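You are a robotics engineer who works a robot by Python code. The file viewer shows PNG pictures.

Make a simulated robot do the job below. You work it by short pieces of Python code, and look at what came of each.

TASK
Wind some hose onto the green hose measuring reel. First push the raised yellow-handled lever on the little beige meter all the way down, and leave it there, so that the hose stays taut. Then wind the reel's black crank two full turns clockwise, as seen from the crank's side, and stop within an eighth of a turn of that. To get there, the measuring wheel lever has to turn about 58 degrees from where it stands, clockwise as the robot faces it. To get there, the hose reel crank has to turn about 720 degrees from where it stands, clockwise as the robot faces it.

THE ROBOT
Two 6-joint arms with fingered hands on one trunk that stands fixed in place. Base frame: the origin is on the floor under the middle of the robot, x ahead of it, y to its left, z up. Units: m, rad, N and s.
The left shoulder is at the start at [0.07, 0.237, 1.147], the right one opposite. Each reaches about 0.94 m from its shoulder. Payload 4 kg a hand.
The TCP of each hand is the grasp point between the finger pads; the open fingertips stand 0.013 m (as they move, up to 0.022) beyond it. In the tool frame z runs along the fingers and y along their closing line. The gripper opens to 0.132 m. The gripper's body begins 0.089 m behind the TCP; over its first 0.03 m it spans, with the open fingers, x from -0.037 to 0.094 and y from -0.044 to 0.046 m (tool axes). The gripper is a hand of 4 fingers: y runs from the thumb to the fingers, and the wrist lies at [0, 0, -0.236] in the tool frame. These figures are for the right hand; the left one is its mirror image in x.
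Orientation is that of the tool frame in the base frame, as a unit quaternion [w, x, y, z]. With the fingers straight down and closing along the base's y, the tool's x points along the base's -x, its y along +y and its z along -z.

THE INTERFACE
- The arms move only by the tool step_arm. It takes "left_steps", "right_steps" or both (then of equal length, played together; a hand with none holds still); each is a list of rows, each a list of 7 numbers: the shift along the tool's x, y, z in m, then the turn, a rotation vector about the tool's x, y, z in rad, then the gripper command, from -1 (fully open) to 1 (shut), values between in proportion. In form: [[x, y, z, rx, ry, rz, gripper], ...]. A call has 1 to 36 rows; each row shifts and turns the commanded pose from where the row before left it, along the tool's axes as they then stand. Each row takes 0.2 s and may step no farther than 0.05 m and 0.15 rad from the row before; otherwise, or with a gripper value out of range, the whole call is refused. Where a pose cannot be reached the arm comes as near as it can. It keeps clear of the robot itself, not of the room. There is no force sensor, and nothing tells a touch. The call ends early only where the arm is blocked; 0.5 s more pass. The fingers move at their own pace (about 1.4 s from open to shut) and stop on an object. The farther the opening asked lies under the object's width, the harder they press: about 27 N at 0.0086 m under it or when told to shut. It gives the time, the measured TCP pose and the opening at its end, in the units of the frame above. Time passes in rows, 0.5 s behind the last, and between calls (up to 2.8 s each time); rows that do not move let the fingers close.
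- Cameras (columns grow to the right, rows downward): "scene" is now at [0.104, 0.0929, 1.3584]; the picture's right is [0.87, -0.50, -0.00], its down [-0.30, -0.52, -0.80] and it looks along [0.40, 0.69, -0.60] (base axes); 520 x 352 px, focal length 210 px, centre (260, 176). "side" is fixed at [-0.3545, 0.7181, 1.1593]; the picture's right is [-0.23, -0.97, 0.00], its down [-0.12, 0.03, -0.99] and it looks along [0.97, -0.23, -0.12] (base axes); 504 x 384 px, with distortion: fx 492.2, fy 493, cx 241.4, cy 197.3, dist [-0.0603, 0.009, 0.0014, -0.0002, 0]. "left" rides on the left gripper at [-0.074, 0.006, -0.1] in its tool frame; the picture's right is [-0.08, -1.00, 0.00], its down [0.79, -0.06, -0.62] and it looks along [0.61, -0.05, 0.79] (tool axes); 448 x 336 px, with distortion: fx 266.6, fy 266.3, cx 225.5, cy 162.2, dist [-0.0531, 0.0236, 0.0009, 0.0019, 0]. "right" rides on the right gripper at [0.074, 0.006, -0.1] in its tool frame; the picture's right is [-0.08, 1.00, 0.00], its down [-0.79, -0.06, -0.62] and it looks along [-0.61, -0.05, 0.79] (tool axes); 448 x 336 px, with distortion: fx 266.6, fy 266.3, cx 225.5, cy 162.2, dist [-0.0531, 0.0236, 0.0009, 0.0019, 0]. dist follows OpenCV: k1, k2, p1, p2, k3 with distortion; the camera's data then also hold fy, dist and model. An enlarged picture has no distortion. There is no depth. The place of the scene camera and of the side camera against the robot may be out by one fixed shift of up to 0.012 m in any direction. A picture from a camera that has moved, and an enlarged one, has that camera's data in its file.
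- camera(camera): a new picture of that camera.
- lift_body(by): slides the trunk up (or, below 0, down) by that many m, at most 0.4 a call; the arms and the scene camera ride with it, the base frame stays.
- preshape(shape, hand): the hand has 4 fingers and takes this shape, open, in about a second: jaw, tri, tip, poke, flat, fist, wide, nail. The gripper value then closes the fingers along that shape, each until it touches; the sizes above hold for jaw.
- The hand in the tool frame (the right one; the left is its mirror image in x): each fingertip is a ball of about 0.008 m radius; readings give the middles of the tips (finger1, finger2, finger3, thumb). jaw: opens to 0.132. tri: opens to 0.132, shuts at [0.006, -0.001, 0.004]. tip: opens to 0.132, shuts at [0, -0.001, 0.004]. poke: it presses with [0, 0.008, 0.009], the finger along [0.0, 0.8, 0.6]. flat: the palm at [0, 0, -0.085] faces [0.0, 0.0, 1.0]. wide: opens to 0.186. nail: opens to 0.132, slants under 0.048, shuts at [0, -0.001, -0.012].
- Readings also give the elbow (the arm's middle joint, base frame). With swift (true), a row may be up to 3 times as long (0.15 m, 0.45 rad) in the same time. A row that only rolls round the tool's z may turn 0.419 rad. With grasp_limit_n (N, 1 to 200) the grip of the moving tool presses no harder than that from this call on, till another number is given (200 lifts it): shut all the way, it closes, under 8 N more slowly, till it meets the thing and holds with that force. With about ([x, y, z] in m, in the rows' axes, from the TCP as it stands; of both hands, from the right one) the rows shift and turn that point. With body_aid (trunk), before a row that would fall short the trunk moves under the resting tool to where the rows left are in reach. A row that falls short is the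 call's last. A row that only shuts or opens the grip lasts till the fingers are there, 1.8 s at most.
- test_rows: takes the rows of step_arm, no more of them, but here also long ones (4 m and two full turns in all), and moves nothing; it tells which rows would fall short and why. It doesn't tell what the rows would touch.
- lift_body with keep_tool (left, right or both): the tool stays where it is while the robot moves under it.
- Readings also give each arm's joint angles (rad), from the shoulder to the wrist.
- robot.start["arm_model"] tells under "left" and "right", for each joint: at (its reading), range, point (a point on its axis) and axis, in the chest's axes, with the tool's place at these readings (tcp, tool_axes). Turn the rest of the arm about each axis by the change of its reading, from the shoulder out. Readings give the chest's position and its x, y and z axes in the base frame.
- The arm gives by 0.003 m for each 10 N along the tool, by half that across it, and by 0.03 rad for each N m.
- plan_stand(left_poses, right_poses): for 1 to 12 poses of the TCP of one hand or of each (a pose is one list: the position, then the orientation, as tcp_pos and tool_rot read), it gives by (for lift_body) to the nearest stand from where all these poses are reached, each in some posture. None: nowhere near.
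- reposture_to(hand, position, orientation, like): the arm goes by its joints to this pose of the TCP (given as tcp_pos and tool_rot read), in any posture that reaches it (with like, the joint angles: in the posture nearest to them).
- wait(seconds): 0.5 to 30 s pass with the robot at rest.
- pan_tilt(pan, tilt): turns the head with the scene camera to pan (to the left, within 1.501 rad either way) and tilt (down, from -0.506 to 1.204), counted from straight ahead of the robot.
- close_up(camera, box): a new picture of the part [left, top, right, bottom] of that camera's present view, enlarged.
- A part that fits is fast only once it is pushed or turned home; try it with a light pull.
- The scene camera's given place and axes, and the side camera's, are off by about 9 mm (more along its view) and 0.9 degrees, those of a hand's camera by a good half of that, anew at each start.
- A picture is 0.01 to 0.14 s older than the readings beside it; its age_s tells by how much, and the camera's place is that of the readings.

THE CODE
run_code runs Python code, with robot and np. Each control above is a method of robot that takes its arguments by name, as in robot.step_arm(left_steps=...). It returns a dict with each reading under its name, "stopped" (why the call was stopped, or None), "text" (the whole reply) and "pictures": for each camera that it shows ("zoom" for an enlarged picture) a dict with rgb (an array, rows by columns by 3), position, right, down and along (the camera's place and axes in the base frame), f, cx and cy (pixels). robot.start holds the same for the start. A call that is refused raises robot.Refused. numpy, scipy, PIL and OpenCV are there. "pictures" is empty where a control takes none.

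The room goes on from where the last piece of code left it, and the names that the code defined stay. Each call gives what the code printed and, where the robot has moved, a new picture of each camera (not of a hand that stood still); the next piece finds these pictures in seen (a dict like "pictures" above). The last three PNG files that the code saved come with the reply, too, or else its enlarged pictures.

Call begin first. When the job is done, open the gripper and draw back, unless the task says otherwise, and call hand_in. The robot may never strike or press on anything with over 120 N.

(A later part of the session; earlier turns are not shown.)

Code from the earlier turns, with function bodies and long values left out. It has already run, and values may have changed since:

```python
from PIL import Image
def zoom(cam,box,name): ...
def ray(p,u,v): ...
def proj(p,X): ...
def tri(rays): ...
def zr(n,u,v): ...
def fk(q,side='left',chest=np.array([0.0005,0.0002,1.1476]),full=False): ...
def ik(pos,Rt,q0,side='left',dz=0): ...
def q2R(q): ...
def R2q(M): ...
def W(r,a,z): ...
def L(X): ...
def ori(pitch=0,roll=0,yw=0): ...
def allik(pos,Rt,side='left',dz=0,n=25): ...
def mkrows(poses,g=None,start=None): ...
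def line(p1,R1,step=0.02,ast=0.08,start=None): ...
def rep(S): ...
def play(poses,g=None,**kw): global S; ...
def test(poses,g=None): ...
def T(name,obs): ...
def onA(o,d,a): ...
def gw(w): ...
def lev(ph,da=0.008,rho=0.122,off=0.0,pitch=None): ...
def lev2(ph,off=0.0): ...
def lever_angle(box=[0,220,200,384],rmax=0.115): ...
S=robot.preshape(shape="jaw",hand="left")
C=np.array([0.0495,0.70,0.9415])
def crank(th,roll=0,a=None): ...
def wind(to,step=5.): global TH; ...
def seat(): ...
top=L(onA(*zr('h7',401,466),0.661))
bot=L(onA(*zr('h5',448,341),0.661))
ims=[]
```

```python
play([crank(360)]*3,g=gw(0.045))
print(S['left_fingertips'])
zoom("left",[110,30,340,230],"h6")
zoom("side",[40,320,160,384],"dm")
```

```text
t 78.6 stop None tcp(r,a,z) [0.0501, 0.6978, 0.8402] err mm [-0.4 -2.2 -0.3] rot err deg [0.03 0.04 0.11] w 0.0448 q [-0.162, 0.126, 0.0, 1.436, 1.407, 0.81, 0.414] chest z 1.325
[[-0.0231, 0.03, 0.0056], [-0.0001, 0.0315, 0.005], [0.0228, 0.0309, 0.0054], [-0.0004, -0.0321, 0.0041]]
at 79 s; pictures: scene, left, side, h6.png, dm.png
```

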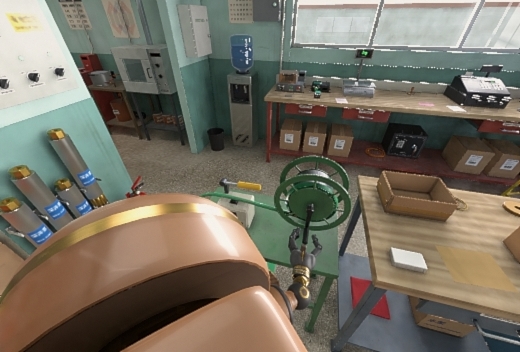

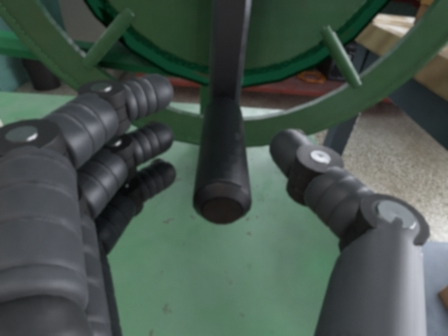

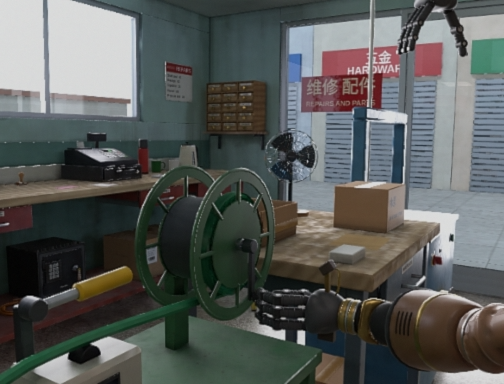

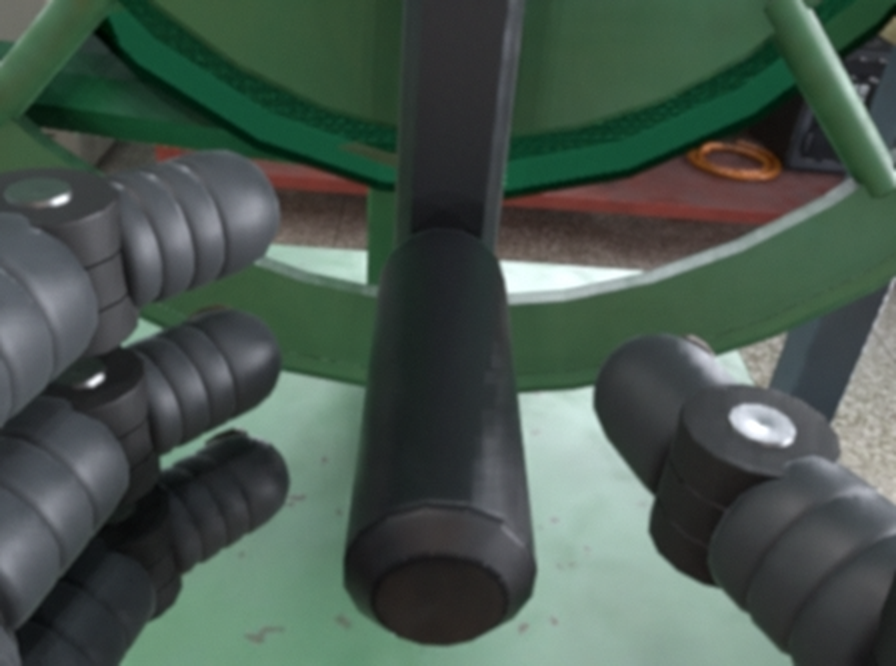

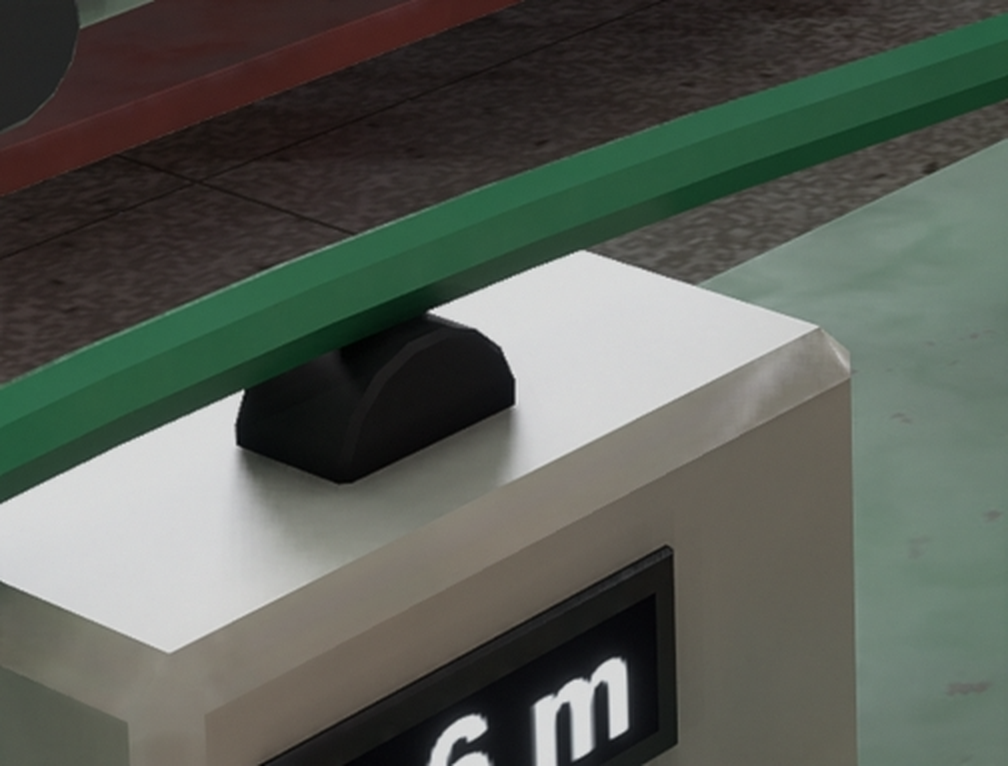

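```python
play([crank(360)]*5,g=1.0,grasp_limit_n=11)
print(S['left_fingertips'])
ims=[]
for to in (405,450,495,540):
    ok=wind(to);ims.append(seat())
    if not ok: break
Image.fromarray(np.hstack(ims)).save('seat.png')
```

```text
t 81.1 stop None tcp(r,a,z) [0.0507, 0.6984, 0.8411] err mm [ 0.2 -1.6  0.6] rot err deg [0.03 0.04 0.11] w 0.0112 q [-0.162, 0.126, 0.0, 1.436, 1.407, 0.81, 0.414] chest z 1.3268
[[-0.023, 0.0045, 0.003], [-0.0004, 0.0166, 0.0053], [0.0239, 0.0001, 0.0022], [-0.0007, -0.0177, 0.003]]
t 83.3 stop None tcp(r,a,z) [-0.02, 0.6981, 0.87] err mm [ 0.2 -1.9  0.2] rot err deg [0.1  0.16 0.24] w 0.0103 q [-0.321, 0.284, 0.0, 1.623, 1.597, 0.833, 0.365] chest z 1.3269
405.0 [[-0.0227, 0.0023, 0.0026], [-0.0004, 0.0166, 0.0053], [0.0223, -0.0016, 0.003], [-0.0007, -0.0177, 0.003]]
t 85.6 stop None tcp(r,a,z) [-0.0499, 0.6987, 0.9377] err mm [-0.4 -1.3 -2.8] rot err deg [0.03 0.34 0.23] w 0.0105 q [-0.447, 0.459, 0.0, 1.883, 1.873, 0.932, 0.195] chest z 1.3268
450.0 [[-0.0227, 0.0023, 0.0026], [0.0002, 0.0148, 0.0049], [0.0238, 0.002, 0.0042], [-0.0007, -0.0177, 0.003]]
t 87.9 stop None tcp(r,a,z) [-0.0235, 0.6983, 1.0099] err mm [-3.3 -1.7 -1.3] rot err deg [-0.18 -0.08  0.41] w 0.0055 q [-0.405, 0.494, 0.0, 2.073, 2.047, 1.019, -0.058] chest z 1.3269
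495.0 [[-0.0232, 0.0008, 0.0029], [0.0006, 0.0182, 0.0065], [0.0233, -0.002, 0.0031], [-0.0003, -0.0139, 0.0037]]
t 90.2 stop None tcp(r,a,z) [0.047, 0.6979, 1.0449] err mm [-3.5 -2.1  4.4] rot err deg [-0.15 -0.45  0.25] w 0.006 q [-0.218, 0.257, 0.0, 2.075, 2.023, 0.939, -0.335] chest z 1.3275
540.0 [[-0.0232, 0.0008, 0.0029], [-0.0004, 0.0186, 0.0072], [0.023, -0.0051, 0.0007], [-0.0001, -0.0132, 0.0024]]
at 90 s; pictures: scene, left, side, seat.png
```

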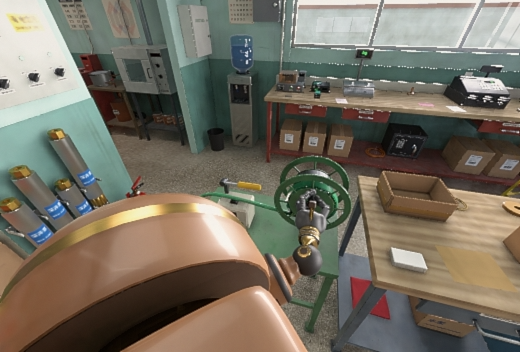

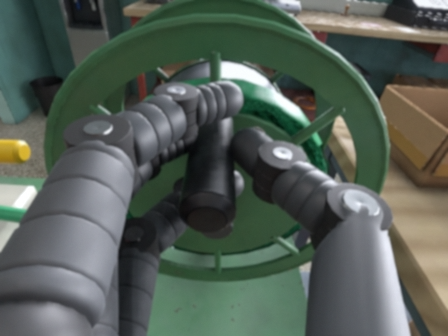

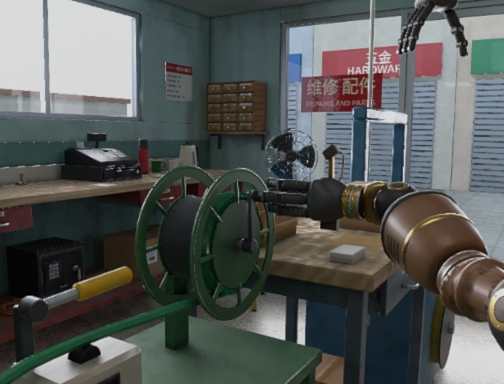

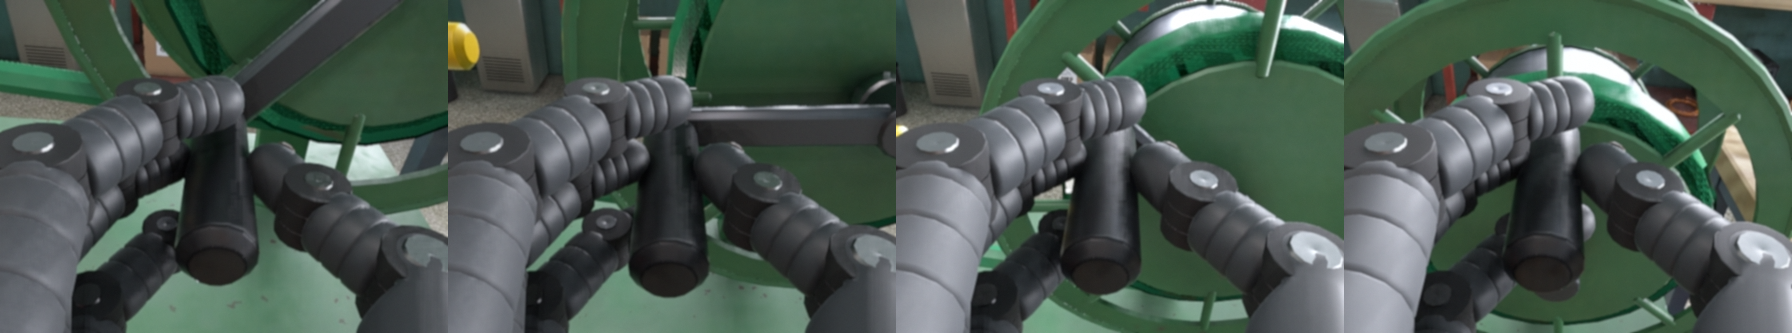

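```python
ims=[]
for to in (585,630,675,720):
    ok=wind(to);ims.append(seat())
    if not ok: break
Image.fromarray(np.hstack(ims)).save('seat.png')
print(lever_angle())
```

```text
t 92.4 stop None tcp(r,a,z) [0.1204, 0.6984, 1.0155] err mm [-0.8 -1.6  4.3] rot err deg [-0.   -0.39  0.1 ] w 0.006 q [-0.082, 0.019, 0.0, 1.883, 1.803, 0.815, -0.314] chest z 1.3258
585.0 [[-0.0232, 0.0008, 0.0029], [0.0, 0.0163, 0.0058], [0.0221, -0.0036, 0.0022], [-0.0002, -0.0167, 0.004]]
t 94.7 stop None tcp(r,a,z) [0.1502, 0.6985, 0.9428] err mm [-0.3 -1.5  2.3] rot err deg [-0.   -0.24  0.16] w 0.0066 q [-0.031, -0.042, 0.0, 1.62, 1.543, 0.782, -0.024] chest z 1.3258
630.0 [[-0.0232, 0.0008, 0.0029], [0.0, 0.0136, 0.0054], [0.0229, -0.0034, 0.0034], [-0.0002, -0.0167, 0.004]]
t 97.0 stop None tcp(r,a,z) [0.1201, 0.6981, 0.8721] err mm [-1.1 -1.9  2.3] rot err deg [ 0.1  -0.14  0.12] w 0.0066 q [-0.056, 0.014, 0.0, 1.433, 1.391, 0.803, 0.271] chest z 1.3258
675.0 [[-0.0232, 0.0008, 0.0029], [-0.0003, 0.0159, 0.0054], [0.0225, -0.0049, 0.0017], [0.0004, -0.0173, 0.0032]]
t 99.2 stop None tcp(r,a,z) [0.0481, 0.6979, 0.8397] err mm [-2.4 -2.1 -0.8] rot err deg [0.28 0.09 0.21] w 0.0061 q [-0.162, 0.129, 0.0, 1.436, 1.408, 0.808, 0.412] chest z 1.3258
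720.0 [[-0.0232, 0.0008, 0.0029], [-0.0003, 0.0159, 0.0054], [0.0232, -0.0037, 0.003], [-0.0003, -0.0171, 0.0037]]
(0.8, 958)
at 99 s; pictures: scene, left, side, seat.png
```

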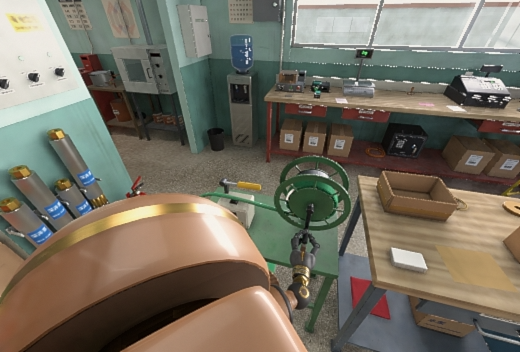

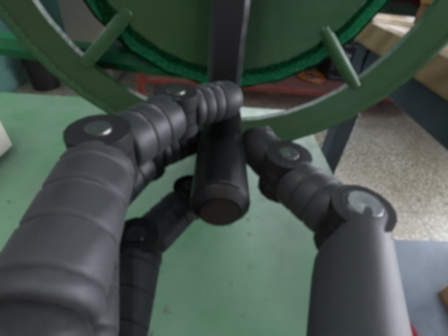

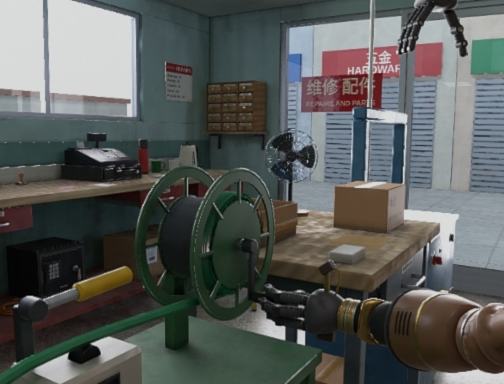

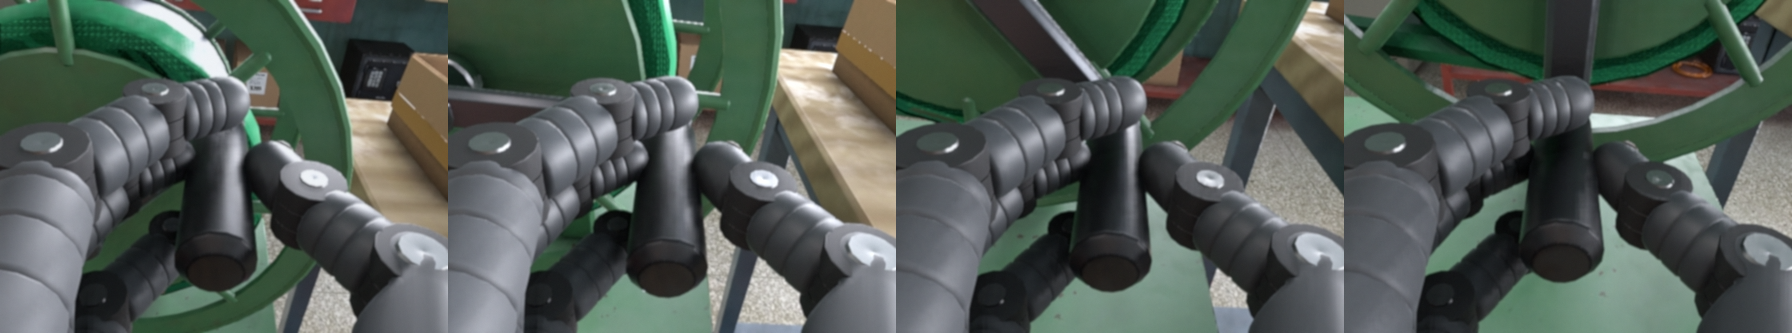

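```python
play([crank(720)]*4,g=gw(0.07))
print(S['left_fingertips'])
assert S['left_width']>0.06
play(line(*crank(720,a=0.60),step=0.015))
ps=line(W(-0.14,0.57,1.04),ori(0,0))
test(ps)
play(ps,g=-1.0)
S=robot.wait(seconds=3)
print(lever_angle())
zoom("left",[40,40,420,300],"f1")
zoom("side",[0,150,320,384],"f2")
zoom("scene",[200,140,370,260],"f3")
```

```text
t 101.3 stop None tcp(r,a,z) [0.0496, 0.6993, 0.8414] err mm [-0.9 -0.7  0.9] rot err deg [0.1  0.07 0.03] w 0.0697 q [-0.161, 0.129, 0.0, 1.436, 1.412, 0.81, 0.412] chest z 1.3258
[[-0.0235, 0.0421, 0.0056], [0.0001, 0.0427, 0.0056], [0.0225, 0.043, 0.0043], [-0.0006, -0.0448, 0.0044]]
t 103.3 stop None tcp(r,a,z) [0.0491, 0.5991, 0.8421] err mm [-1.4 -0.9  1.6] rot err deg [0.03 0.04 0.11] w 0.0697 q [-0.351, -0.04, 0.0, 1.6, 1.227, 0.833, 0.438] chest z 1.3258
every row is in reach
left fingertips at the last pose, as now bent (base frame): [[0.277, 0.536, 1.063], [0.276, 0.537, 1.04], [0.276, 0.537, 1.017], [0.338, 0.474, 1.04]]
t 106.6 stop None tcp(r,a,z) [-0.139, 0.5688, 1.0416] err mm [ 1.  -1.2  1.6] rot err deg [0.03 0.04 0.11] w 0.131 q [-1.077, 0.902, 0.0, 2.414, 1.944, 1.471, 0.375] chest z 1.3258
(0.81, 957)
at 110 s; pictures: scene, left, side, f1.png, f2.png, f3.png
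```

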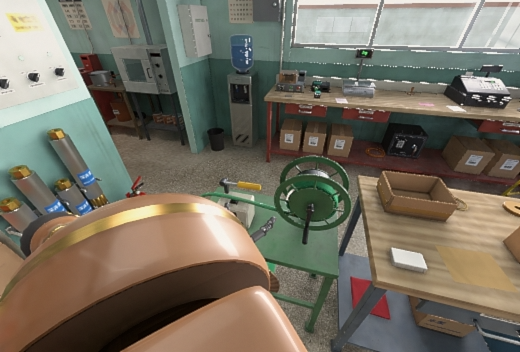

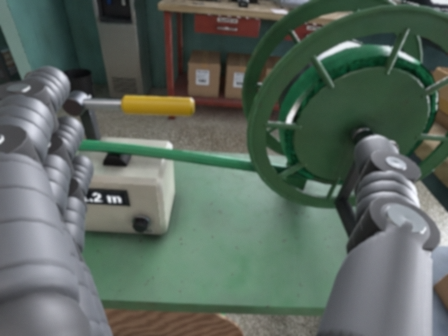

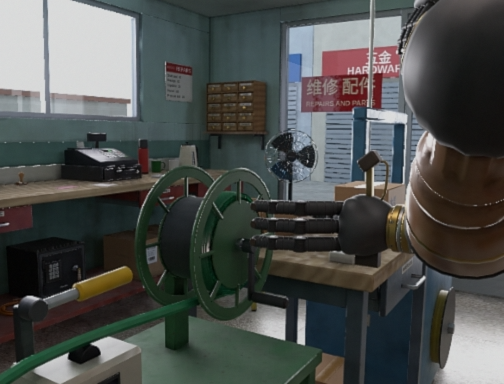

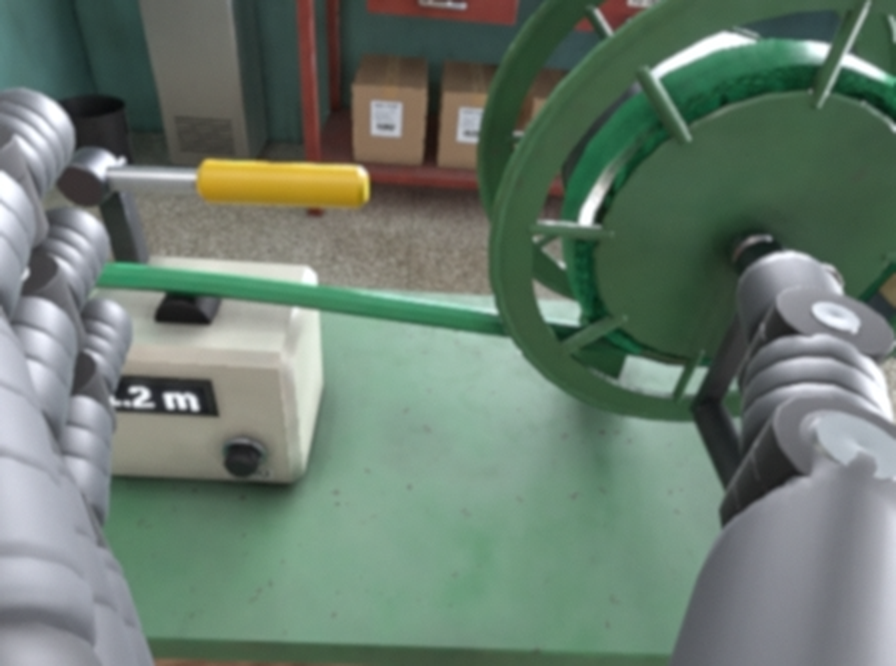

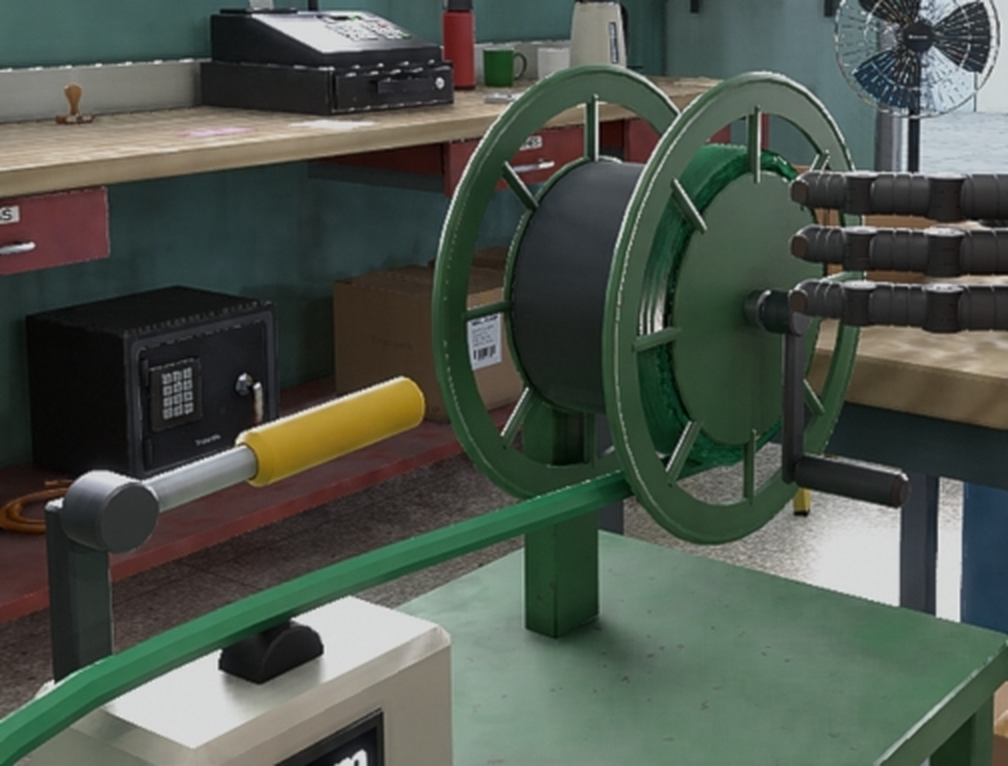

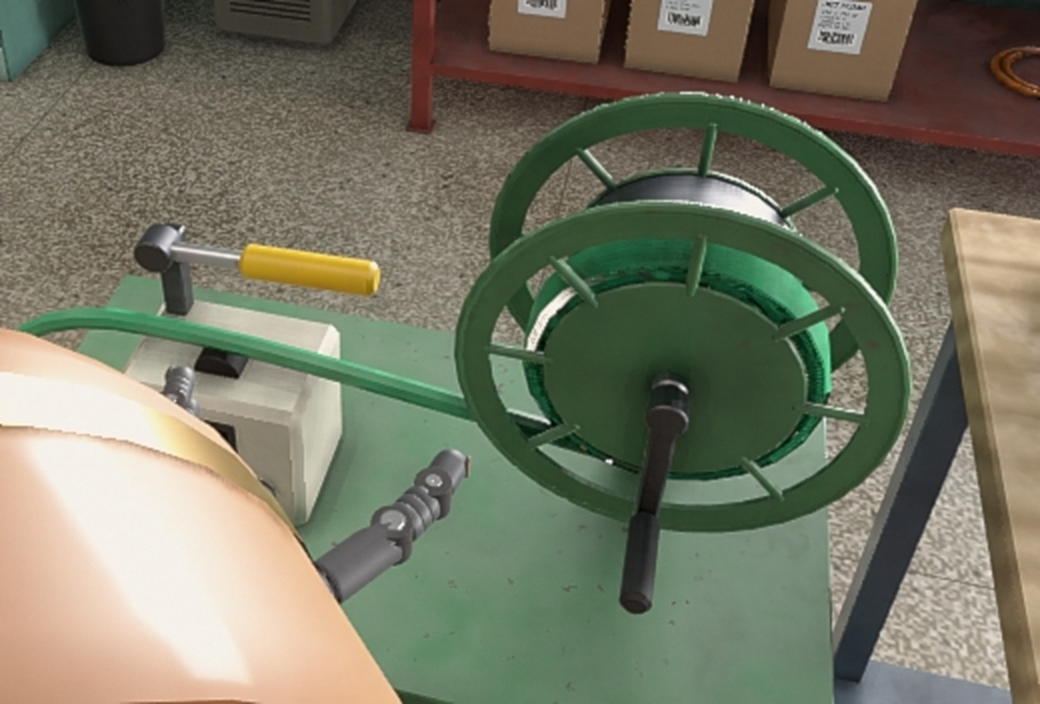

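Request:
hand_in()

```text
Handed in.
```

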